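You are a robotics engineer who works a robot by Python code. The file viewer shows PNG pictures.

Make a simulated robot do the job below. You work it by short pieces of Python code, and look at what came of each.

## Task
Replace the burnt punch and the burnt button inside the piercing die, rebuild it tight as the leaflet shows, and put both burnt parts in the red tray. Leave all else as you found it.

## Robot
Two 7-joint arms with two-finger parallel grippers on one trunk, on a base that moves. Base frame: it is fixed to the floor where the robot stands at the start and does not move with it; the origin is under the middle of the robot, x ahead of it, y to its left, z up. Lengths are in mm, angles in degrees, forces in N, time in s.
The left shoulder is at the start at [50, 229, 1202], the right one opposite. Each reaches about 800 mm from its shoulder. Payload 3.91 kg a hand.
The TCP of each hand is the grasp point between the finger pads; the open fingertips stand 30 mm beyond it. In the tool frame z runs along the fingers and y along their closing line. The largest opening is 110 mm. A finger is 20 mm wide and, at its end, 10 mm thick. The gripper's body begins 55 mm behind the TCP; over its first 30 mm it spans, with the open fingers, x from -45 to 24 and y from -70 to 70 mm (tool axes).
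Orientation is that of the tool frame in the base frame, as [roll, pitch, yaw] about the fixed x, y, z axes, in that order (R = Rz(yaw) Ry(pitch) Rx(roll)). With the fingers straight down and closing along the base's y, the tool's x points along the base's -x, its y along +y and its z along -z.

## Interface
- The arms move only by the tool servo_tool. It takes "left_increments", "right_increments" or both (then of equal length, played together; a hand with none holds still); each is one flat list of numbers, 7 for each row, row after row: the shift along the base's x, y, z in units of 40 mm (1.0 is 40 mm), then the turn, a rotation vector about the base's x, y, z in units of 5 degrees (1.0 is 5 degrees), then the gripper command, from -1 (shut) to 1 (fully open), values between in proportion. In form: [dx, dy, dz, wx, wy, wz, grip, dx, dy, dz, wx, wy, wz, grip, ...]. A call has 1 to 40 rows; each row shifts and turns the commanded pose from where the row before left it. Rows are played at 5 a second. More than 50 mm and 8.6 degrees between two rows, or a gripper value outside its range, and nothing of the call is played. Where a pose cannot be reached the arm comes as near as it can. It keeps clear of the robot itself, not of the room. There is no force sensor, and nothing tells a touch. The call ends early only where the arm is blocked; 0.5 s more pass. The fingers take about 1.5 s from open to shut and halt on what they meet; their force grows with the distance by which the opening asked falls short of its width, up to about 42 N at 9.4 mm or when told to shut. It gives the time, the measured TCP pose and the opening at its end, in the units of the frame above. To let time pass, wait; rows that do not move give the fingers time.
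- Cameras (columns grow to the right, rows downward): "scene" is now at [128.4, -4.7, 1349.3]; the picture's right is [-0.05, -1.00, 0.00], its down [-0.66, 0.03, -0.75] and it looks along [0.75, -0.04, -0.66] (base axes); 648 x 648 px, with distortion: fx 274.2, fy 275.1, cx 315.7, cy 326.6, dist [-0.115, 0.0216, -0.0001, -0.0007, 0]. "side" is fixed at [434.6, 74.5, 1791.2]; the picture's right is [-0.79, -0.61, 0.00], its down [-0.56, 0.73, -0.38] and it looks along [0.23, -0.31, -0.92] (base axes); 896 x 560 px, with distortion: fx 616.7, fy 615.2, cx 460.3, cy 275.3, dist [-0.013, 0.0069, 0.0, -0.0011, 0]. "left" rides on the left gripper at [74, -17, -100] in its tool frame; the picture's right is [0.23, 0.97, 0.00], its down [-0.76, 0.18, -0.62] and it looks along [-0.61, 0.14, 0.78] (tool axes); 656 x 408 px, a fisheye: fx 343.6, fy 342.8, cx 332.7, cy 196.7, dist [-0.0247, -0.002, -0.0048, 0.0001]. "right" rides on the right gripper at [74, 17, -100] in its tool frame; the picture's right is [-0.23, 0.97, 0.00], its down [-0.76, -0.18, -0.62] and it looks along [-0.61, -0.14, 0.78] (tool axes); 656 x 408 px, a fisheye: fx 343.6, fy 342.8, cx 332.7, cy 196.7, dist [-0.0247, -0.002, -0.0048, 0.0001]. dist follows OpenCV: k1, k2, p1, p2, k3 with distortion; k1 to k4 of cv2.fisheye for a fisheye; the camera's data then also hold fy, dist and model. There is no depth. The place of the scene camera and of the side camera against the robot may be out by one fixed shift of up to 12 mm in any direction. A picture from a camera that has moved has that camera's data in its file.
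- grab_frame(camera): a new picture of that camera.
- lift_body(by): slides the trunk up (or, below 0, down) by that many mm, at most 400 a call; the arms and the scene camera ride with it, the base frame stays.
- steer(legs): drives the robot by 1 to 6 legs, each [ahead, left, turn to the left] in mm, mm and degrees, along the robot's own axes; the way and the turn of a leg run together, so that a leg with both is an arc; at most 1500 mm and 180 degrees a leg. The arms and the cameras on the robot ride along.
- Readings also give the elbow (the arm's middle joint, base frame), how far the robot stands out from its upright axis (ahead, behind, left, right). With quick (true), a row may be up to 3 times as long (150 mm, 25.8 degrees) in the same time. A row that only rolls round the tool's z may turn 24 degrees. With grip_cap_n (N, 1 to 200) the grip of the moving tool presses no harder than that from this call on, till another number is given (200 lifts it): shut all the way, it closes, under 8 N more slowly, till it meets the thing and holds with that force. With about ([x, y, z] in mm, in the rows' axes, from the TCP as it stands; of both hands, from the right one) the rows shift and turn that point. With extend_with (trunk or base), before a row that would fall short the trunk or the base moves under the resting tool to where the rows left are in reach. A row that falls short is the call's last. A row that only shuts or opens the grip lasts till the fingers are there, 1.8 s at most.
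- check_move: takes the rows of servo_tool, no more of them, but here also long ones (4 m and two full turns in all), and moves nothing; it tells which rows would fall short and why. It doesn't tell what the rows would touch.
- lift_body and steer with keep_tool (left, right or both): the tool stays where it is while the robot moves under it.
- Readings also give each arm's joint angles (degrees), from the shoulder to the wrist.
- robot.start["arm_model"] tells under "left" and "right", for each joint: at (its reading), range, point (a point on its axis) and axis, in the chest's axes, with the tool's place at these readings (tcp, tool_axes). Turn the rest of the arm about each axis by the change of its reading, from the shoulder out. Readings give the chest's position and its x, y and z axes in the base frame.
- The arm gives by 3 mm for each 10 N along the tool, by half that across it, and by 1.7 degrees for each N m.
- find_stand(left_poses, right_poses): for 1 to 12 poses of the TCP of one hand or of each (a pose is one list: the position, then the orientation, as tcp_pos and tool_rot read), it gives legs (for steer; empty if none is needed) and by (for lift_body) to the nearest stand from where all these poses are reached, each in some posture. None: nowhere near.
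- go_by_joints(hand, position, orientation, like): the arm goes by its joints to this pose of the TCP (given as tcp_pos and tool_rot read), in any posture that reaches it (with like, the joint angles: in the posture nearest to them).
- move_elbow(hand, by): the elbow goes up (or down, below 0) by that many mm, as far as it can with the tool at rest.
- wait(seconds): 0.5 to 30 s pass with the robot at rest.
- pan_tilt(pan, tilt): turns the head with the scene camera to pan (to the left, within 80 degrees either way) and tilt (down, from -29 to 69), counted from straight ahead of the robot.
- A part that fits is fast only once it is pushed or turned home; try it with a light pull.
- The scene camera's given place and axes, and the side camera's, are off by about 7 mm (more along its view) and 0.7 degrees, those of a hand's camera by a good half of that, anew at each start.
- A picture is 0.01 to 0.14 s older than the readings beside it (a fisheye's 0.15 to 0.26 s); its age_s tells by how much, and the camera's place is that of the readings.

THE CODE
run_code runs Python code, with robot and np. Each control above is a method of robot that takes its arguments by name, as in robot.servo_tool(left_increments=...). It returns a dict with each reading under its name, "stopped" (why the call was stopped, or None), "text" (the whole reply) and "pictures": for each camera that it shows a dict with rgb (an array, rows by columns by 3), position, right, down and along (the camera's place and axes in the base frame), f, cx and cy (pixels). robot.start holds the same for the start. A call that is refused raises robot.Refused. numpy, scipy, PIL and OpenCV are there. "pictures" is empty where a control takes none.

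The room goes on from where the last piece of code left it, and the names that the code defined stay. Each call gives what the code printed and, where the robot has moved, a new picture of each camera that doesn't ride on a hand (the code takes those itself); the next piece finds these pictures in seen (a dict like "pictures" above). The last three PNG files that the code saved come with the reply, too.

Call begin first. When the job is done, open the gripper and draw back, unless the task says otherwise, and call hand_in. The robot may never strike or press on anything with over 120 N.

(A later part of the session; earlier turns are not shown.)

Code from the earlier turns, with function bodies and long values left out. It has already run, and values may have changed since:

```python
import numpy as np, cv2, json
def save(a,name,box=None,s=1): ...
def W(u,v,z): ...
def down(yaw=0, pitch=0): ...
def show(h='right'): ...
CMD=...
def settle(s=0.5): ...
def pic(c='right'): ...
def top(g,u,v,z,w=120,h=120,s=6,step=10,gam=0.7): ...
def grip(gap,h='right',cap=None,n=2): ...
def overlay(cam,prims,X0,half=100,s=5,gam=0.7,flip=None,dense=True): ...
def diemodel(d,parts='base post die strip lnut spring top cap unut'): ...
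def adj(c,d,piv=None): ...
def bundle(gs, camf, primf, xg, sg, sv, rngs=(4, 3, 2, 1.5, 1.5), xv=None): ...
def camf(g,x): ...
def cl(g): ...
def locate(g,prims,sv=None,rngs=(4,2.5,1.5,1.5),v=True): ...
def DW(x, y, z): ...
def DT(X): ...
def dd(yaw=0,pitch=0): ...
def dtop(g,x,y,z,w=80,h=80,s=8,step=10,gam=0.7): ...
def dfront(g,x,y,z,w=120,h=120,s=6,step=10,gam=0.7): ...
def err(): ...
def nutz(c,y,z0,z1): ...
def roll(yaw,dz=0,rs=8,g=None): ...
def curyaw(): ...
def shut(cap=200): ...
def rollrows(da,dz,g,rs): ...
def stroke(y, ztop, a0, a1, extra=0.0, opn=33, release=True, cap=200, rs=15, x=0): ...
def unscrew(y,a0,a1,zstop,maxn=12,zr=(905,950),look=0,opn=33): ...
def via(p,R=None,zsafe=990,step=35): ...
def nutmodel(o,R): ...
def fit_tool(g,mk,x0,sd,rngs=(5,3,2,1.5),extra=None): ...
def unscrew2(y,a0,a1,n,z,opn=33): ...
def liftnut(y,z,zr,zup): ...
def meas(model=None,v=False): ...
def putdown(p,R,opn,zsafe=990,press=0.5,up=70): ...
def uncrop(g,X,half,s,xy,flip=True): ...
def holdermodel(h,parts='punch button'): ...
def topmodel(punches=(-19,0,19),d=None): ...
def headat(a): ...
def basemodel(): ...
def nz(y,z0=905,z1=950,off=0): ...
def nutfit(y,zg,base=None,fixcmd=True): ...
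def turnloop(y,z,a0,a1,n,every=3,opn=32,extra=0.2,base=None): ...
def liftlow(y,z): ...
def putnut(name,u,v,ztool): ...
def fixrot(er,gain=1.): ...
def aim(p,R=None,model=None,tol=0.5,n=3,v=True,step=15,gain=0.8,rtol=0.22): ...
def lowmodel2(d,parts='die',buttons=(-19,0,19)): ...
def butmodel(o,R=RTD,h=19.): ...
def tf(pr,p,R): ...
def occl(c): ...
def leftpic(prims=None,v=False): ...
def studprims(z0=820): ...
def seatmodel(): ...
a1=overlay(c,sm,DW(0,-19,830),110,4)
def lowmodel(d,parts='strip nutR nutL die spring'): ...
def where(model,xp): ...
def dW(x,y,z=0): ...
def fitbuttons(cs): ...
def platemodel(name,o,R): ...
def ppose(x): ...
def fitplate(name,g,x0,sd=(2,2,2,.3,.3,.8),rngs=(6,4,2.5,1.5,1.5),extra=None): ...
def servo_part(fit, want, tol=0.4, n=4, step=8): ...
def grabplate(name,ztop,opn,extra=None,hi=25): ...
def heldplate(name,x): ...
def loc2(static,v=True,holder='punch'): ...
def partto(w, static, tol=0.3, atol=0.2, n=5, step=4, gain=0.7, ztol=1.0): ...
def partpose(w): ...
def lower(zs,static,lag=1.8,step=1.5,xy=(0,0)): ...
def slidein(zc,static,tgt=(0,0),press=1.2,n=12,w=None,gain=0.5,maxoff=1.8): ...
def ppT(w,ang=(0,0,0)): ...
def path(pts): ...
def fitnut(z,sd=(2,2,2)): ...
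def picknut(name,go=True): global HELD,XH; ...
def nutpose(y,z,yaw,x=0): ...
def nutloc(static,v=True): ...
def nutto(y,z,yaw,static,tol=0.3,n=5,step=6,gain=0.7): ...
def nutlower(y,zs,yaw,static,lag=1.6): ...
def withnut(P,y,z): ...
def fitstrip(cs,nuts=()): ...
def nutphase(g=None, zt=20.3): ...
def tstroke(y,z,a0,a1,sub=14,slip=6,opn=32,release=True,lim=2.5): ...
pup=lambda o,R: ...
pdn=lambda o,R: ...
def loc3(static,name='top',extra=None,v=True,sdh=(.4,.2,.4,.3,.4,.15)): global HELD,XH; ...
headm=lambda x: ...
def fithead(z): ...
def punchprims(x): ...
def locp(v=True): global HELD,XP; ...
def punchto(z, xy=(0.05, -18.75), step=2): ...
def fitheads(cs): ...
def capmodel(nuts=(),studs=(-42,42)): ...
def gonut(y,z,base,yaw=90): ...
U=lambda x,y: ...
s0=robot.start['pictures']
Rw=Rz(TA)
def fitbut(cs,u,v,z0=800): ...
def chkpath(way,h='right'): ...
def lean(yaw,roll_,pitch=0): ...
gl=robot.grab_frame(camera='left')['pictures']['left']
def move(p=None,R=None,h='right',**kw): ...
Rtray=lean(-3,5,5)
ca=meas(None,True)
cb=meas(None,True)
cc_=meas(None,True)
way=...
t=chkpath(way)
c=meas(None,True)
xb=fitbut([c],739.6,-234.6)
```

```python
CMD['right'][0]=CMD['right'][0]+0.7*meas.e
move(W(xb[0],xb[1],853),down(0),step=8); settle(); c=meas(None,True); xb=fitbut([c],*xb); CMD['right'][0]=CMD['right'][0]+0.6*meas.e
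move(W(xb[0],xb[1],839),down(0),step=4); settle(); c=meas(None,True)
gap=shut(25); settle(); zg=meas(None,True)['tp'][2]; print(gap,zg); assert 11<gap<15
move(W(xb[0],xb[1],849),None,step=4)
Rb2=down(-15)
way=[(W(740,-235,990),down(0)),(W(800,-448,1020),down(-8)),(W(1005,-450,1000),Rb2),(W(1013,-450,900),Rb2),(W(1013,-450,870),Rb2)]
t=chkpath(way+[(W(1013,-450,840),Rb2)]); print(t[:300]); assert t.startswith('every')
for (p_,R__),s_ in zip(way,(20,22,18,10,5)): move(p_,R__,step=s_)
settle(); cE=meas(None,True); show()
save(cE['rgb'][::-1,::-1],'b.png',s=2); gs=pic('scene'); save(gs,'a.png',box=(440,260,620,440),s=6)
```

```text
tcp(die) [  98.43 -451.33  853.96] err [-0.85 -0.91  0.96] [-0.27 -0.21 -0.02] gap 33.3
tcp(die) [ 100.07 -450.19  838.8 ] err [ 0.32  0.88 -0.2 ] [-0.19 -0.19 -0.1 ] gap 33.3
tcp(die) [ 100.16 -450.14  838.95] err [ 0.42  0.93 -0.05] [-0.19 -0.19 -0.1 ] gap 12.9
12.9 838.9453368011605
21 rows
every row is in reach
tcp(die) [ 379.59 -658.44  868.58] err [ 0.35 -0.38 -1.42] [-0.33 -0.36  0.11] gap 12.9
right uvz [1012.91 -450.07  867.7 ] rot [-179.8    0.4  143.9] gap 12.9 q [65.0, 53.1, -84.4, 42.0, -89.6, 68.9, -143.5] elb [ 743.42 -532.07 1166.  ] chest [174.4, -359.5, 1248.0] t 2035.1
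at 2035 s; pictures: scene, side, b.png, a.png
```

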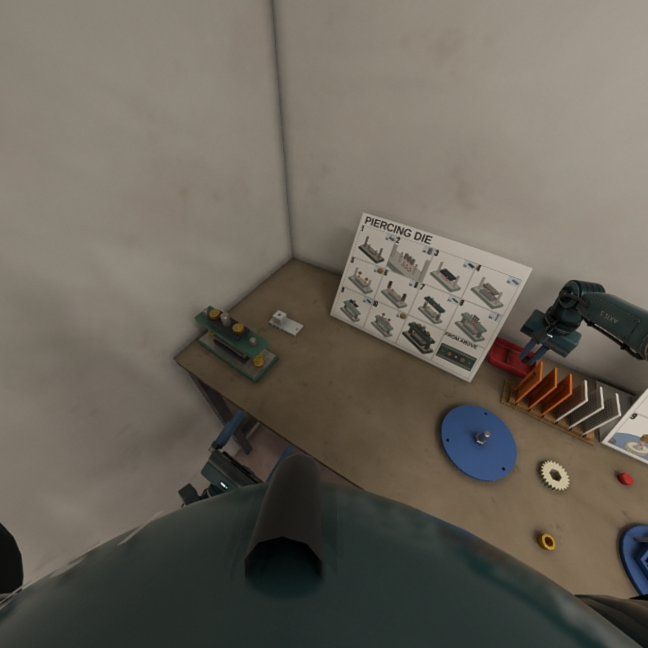

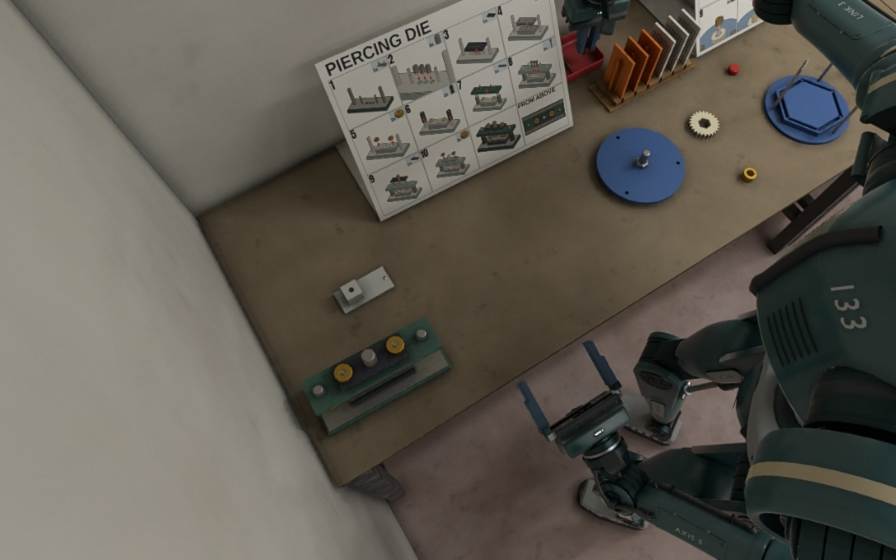

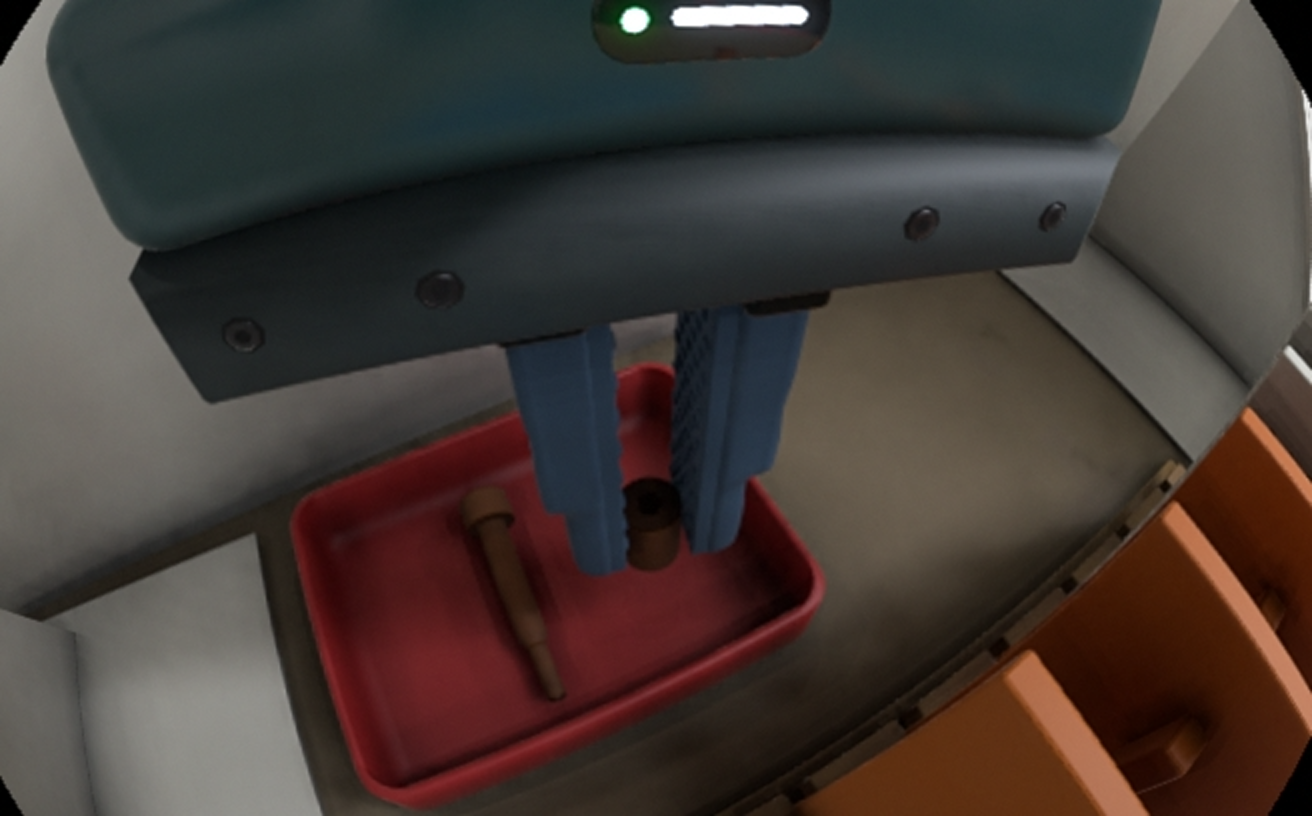

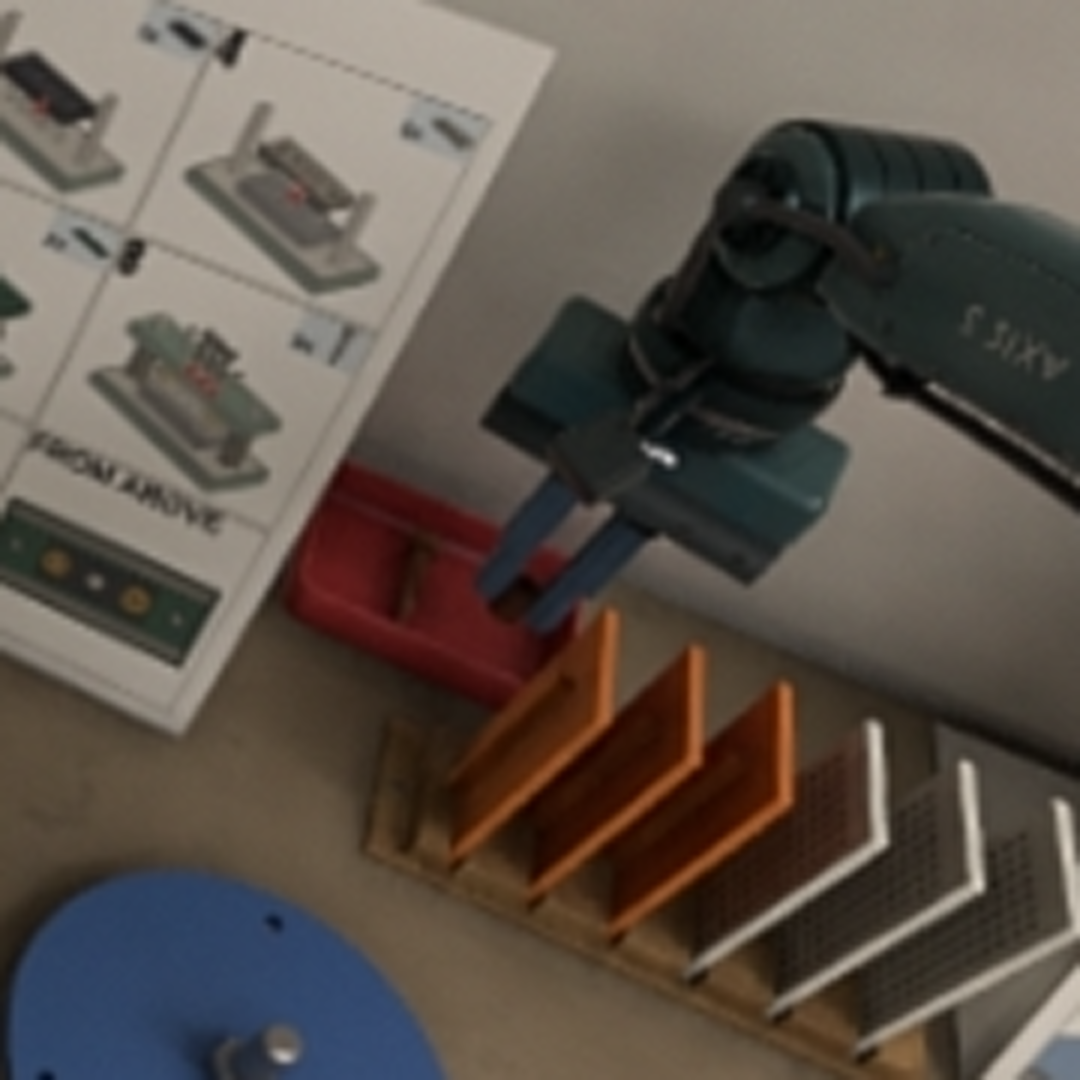

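```python
CMD['right'][0]=CMD['right'][0]+0.7*meas.e
for z_ in (853,845.5):
    move(W(1015,-449,z_),Rb2,step=4); settle(); c=meas(None,True)
CMD['right'][0]=CMD['right'][0]+0.5*meas.e
move(W(1015,-449,841.0),Rb2,step=1.5); settle(); ca=meas(None,True)
grip(21); settle(1.0); cb=meas(None,True)
move(W(1015,-449,880),Rb2,step=6); grip(50); settle(); cc_=meas(None,True)
save(np.hstack([q['rgb'][::-1,::-1][100:408,120:460] for q in (ca,cb,cc_)]),'a.png',s=1.8)
```

```text
tcp(die) [ 381.41 -657.24  853.1 ] err [ 0.2  -0.23  0.1 ] [-0.36 -0.51 -0.07] gap 12.9
tcp(die) [ 381.29 -656.87  843.97] err [ 0.09  0.14 -1.53] [-0.28 -0.46  0.19] gap 12.9
tcp(die) [ 380.72 -656.7   843.  ] err [-0.48  0.32  2.  ] [-0.43 -0.5  -0.03] gap 12.9
tcp(die) [ 381.92 -656.19  841.17] err [0.74 0.8  0.17] [ 0.1  -0.27 -0.02] gap 21.0
tcp(die) [ 380.7  -656.21  880.14] err [-0.48  0.82  0.14] [ 0.09 -0.27  0.01] gap 49.9
at 2045 s; pictures: scene, side, a.png
```

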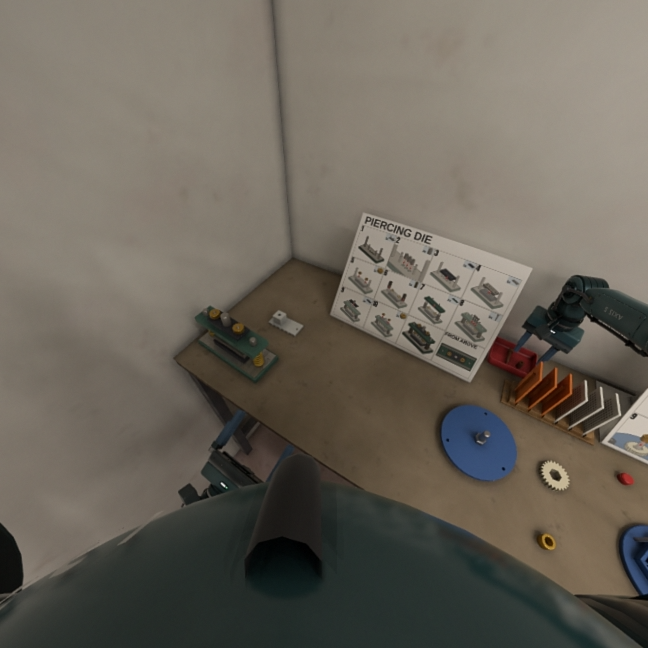

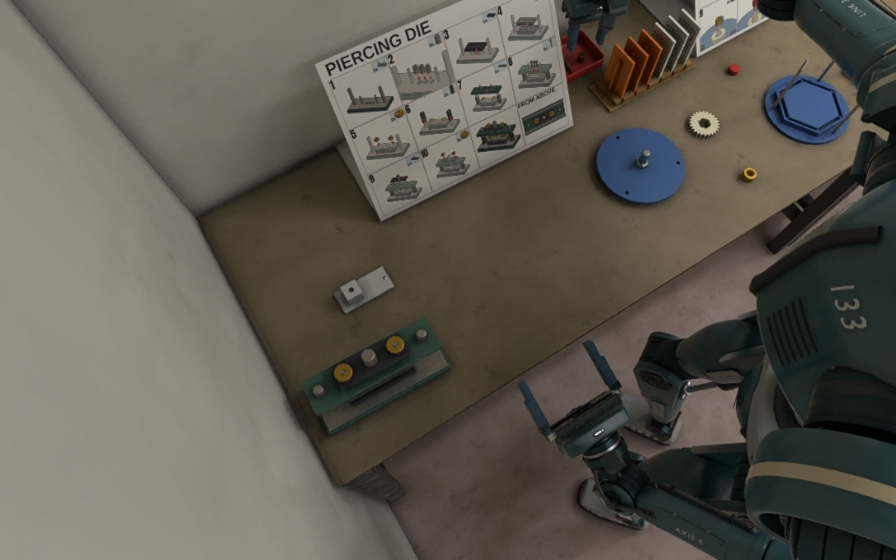

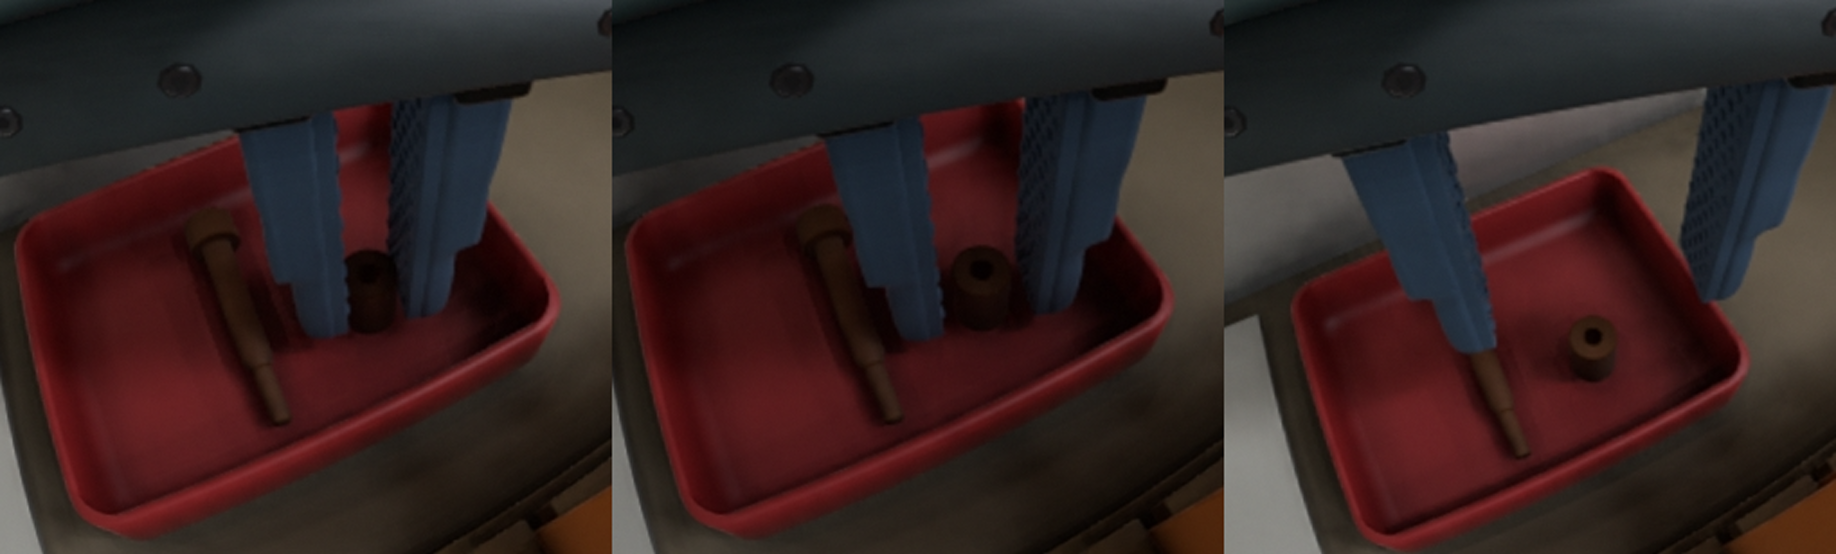

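```python
way=[(W(1010,-449,1005),Rb2),(W(880,-447,1040),lean(-5,0,10))]
t=chkpath(way+[(W(640,-420,1080),down(0))]); print(t[:300]); assert t.startswith('every')
for (p_,R__),s_ in zip(way,(12,20)): move(p_,R__,step=s_)
grip(110); settle(); gT=pic()
move(W(640,-420,1080),down(0),step=25); settle(1.0); show(); show('left')
gs=pic('side'); a0=s0['side']['rgb']; a1=gs['rgb']
save(np.vstack([a0,a1]),'a.png',s=1.3)
gl=pic('left')
save(np.hstack([cv2.resize(gT['rgb'][::-1,::-1][150:408,150:450],None,fx=3,fy=3,interpolation=cv2.INTER_CUBIC),cv2.resize(gl['rgb'][0:258,0:300],None,fx=3,fy=3,interpolation=cv2.INTER_CUBIC)]),'b.png')
```

```text
15 rows
right hand would fall short: row 14, 15 (row 14: joint 4 at its end (1 is at the shoulder); short by 20.0 mm and 1.0 degrees; the last pose is in reach with the trunk moved by -150.0 mm; with extend_with the robot looks for a place from which the rows are in reach)
Traceback (most recent call last):
  File "code160", line 2, in <module>
    t=chkpath(way+[(W(640,-420,1080),down(0))]); print(t[:300]); assert t.startswith('every')
                                                                        ~~~~~~~~~~~~^^^^^^^^^
AssertionError
at 2045 s; pictures: scene, side
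```

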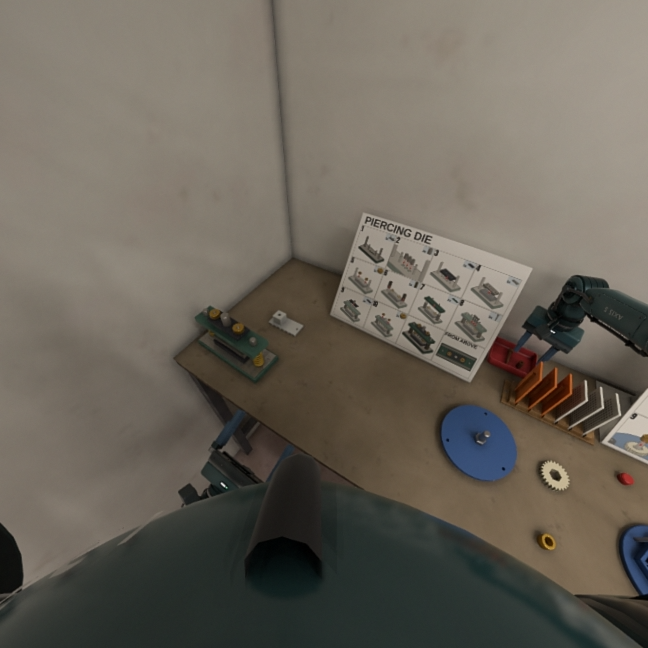

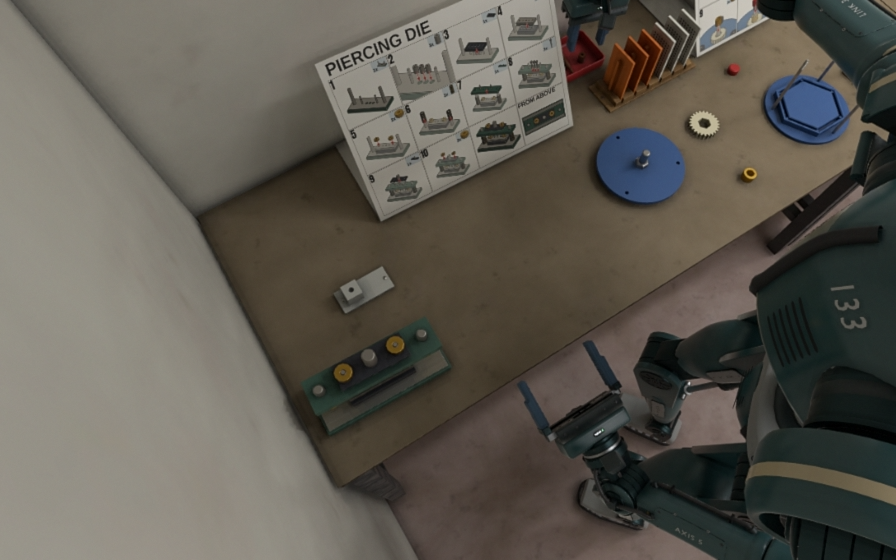

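```python
rest=(W(740,-400,1090),down(0))
t=chkpath(way+[rest]); print(t[:300]); assert t.startswith('every')
for (p_,R__),s_ in zip(way,(12,20)): move(p_,R__,step=s_)
grip(110); settle(); gT=pic()
move(*rest,step=25); settle(1.0); show(); show('left')
gs=pic('side'); a0=s0['side']['rgb']; a1=gs['rgb']
save(np.vstack([a0,a1]),'a.png',s=1.3)
gl=pic('left')
save(np.hstack([cv2.resize(gT['rgb'][::-1,::-1][150:408,150:450],None,fx=3,fy=3,interpolation=cv2.INTER_CUBIC),cv2.resize(gl['rgb'][0:258,0:300],None,fx=3,fy=3,interpolation=cv2.INTER_CUBIC)]),'b.png')
```

```text
12 rows
every row is in reach
right uvz [ 740.06 -397.58 1089.1 ] rot [-179.8    0.3  158.6] gap 109.8 q [80.2, 89.8, -73.2, 132.4, -85.6, 95.3, -103.7] elb [ 649.12 -684.38 1247.2 ] chest [174.4, -359.5, 1248.0] t 2054.7
left uvz [484.17 -17.71 880.4 ] rot [  0.3 -70.1 158.3] gap 110.0 q [-32.8, 2.5, -6.4, 94.2, -31.9, 54.6, -151.8] elb [  77.66 -127.23  976.2 ] chest [174.4, -359.5, 1248.0] t 2054.7
at 2055 s; pictures: scene, side, a.png, b.png
```

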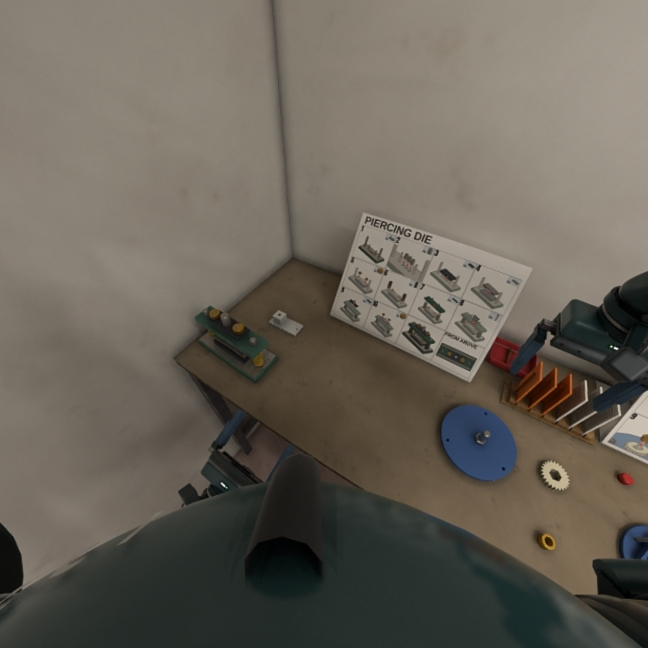

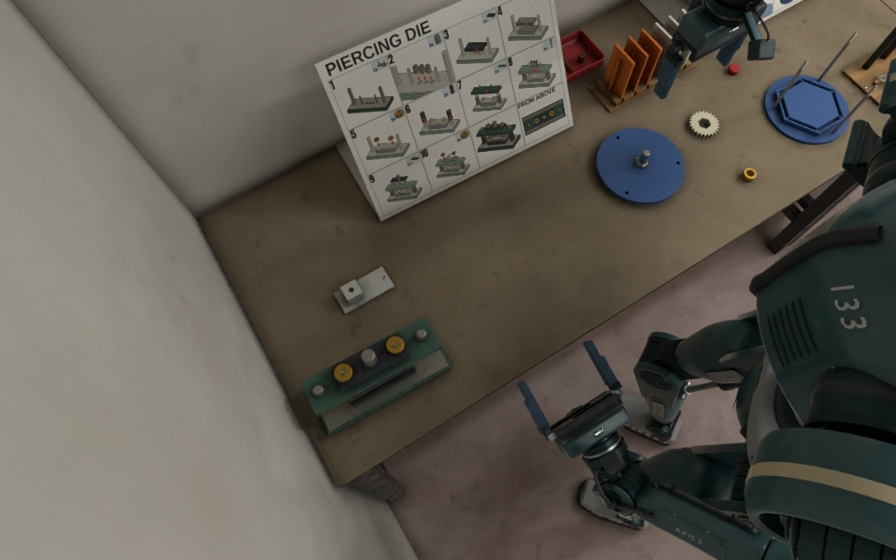

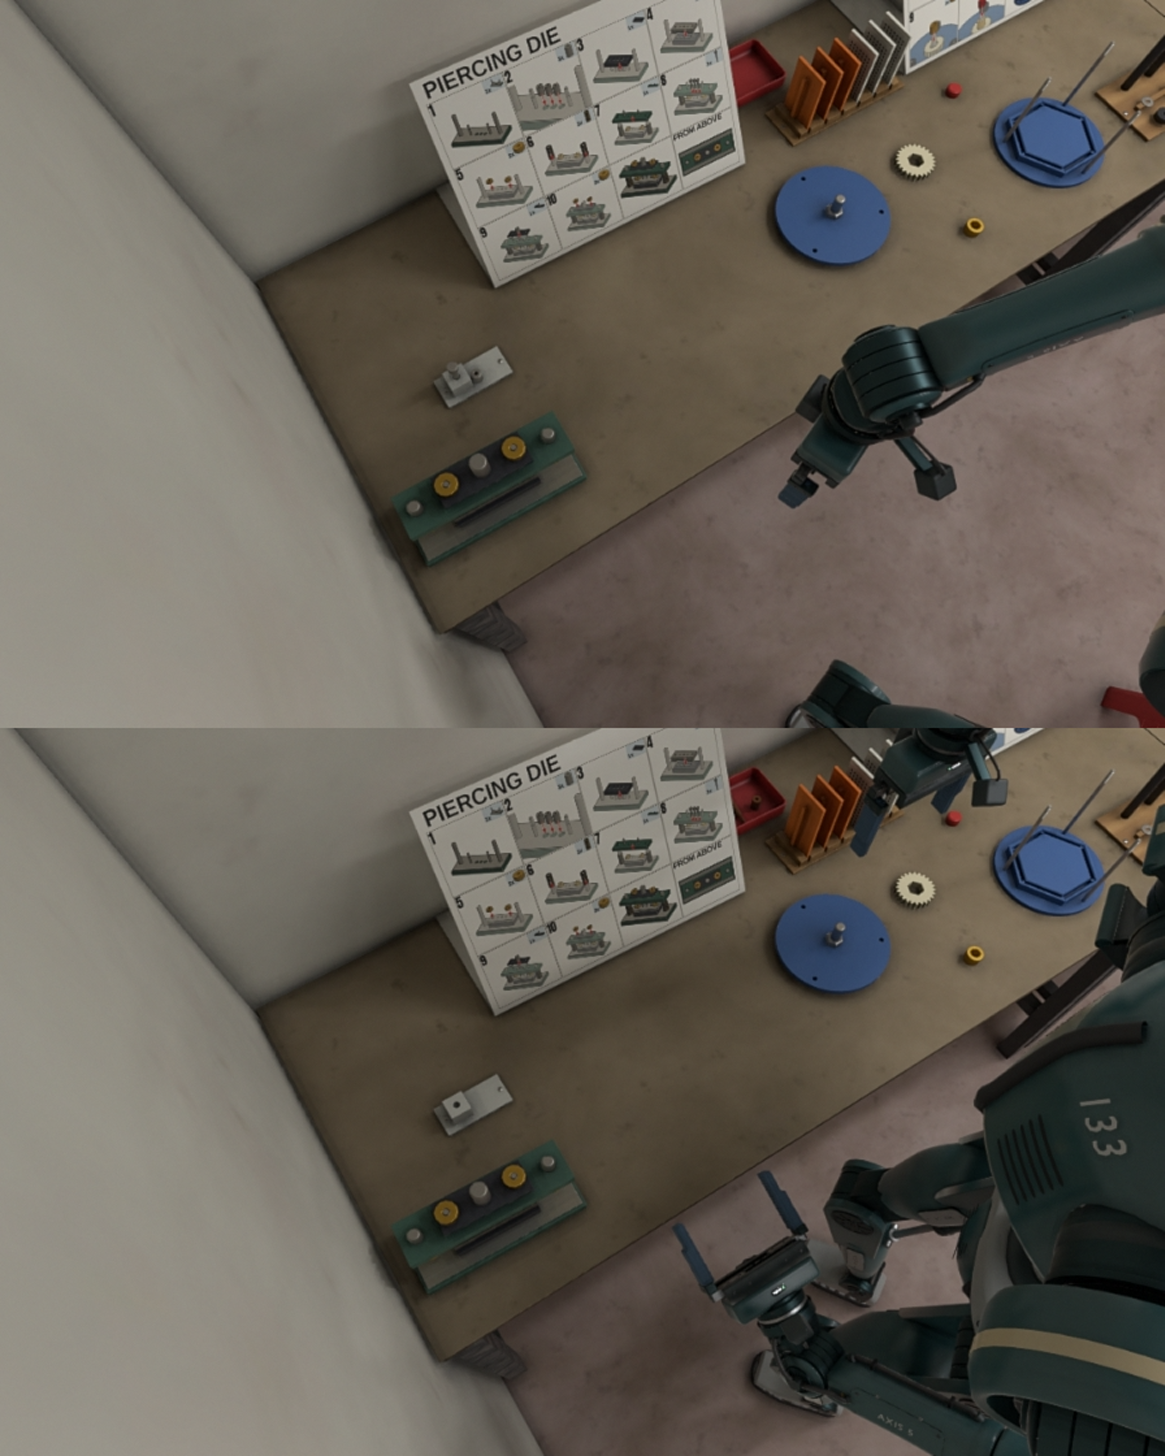

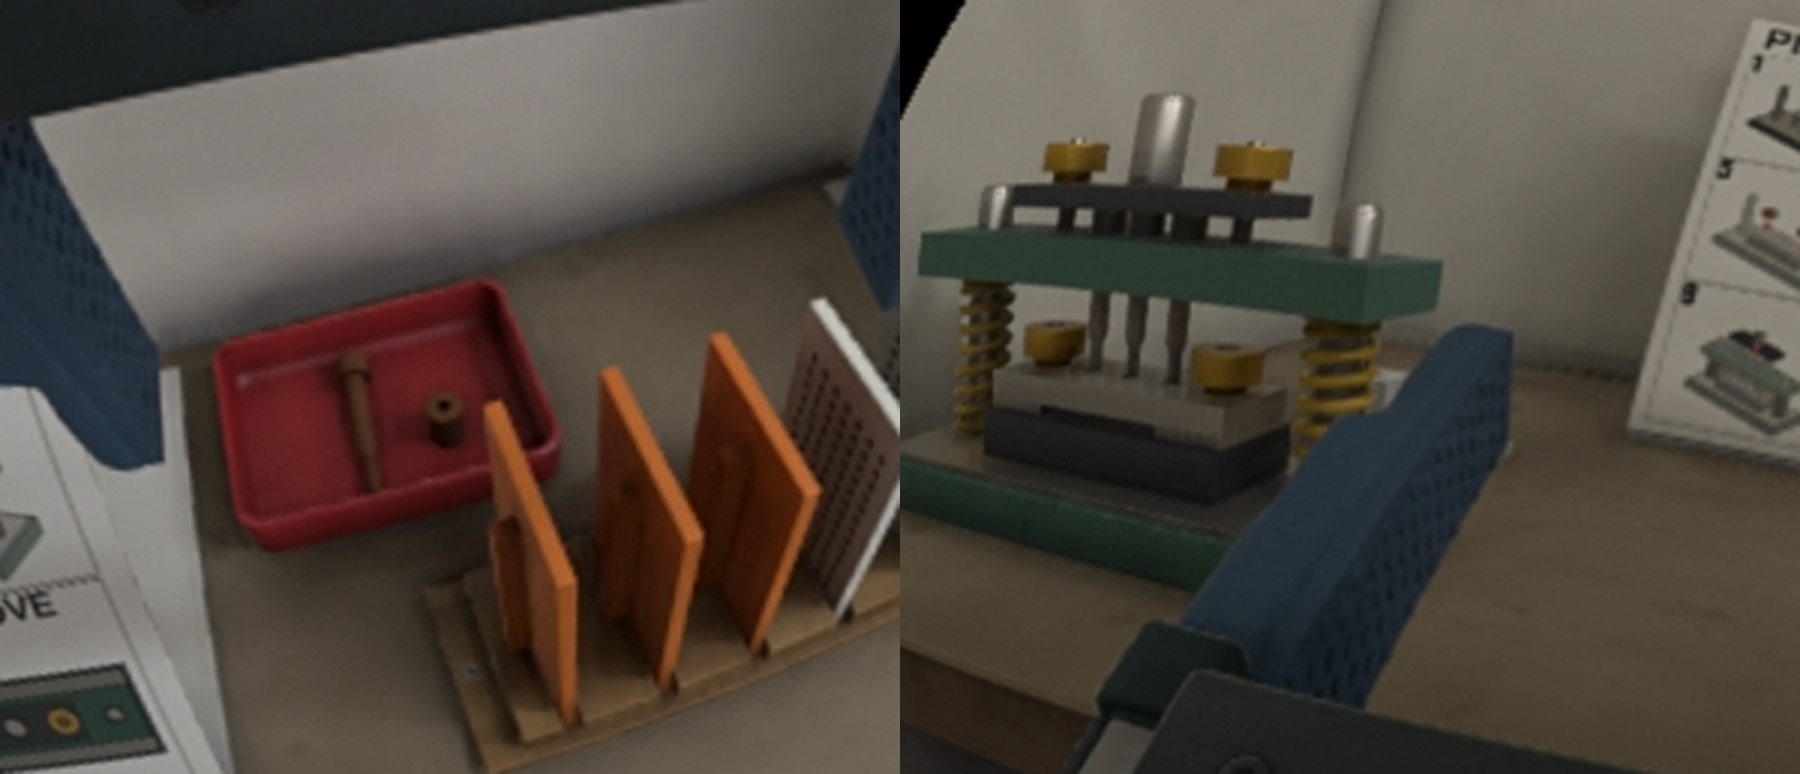

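Request:
hand_in()

```text
Handed in.
```

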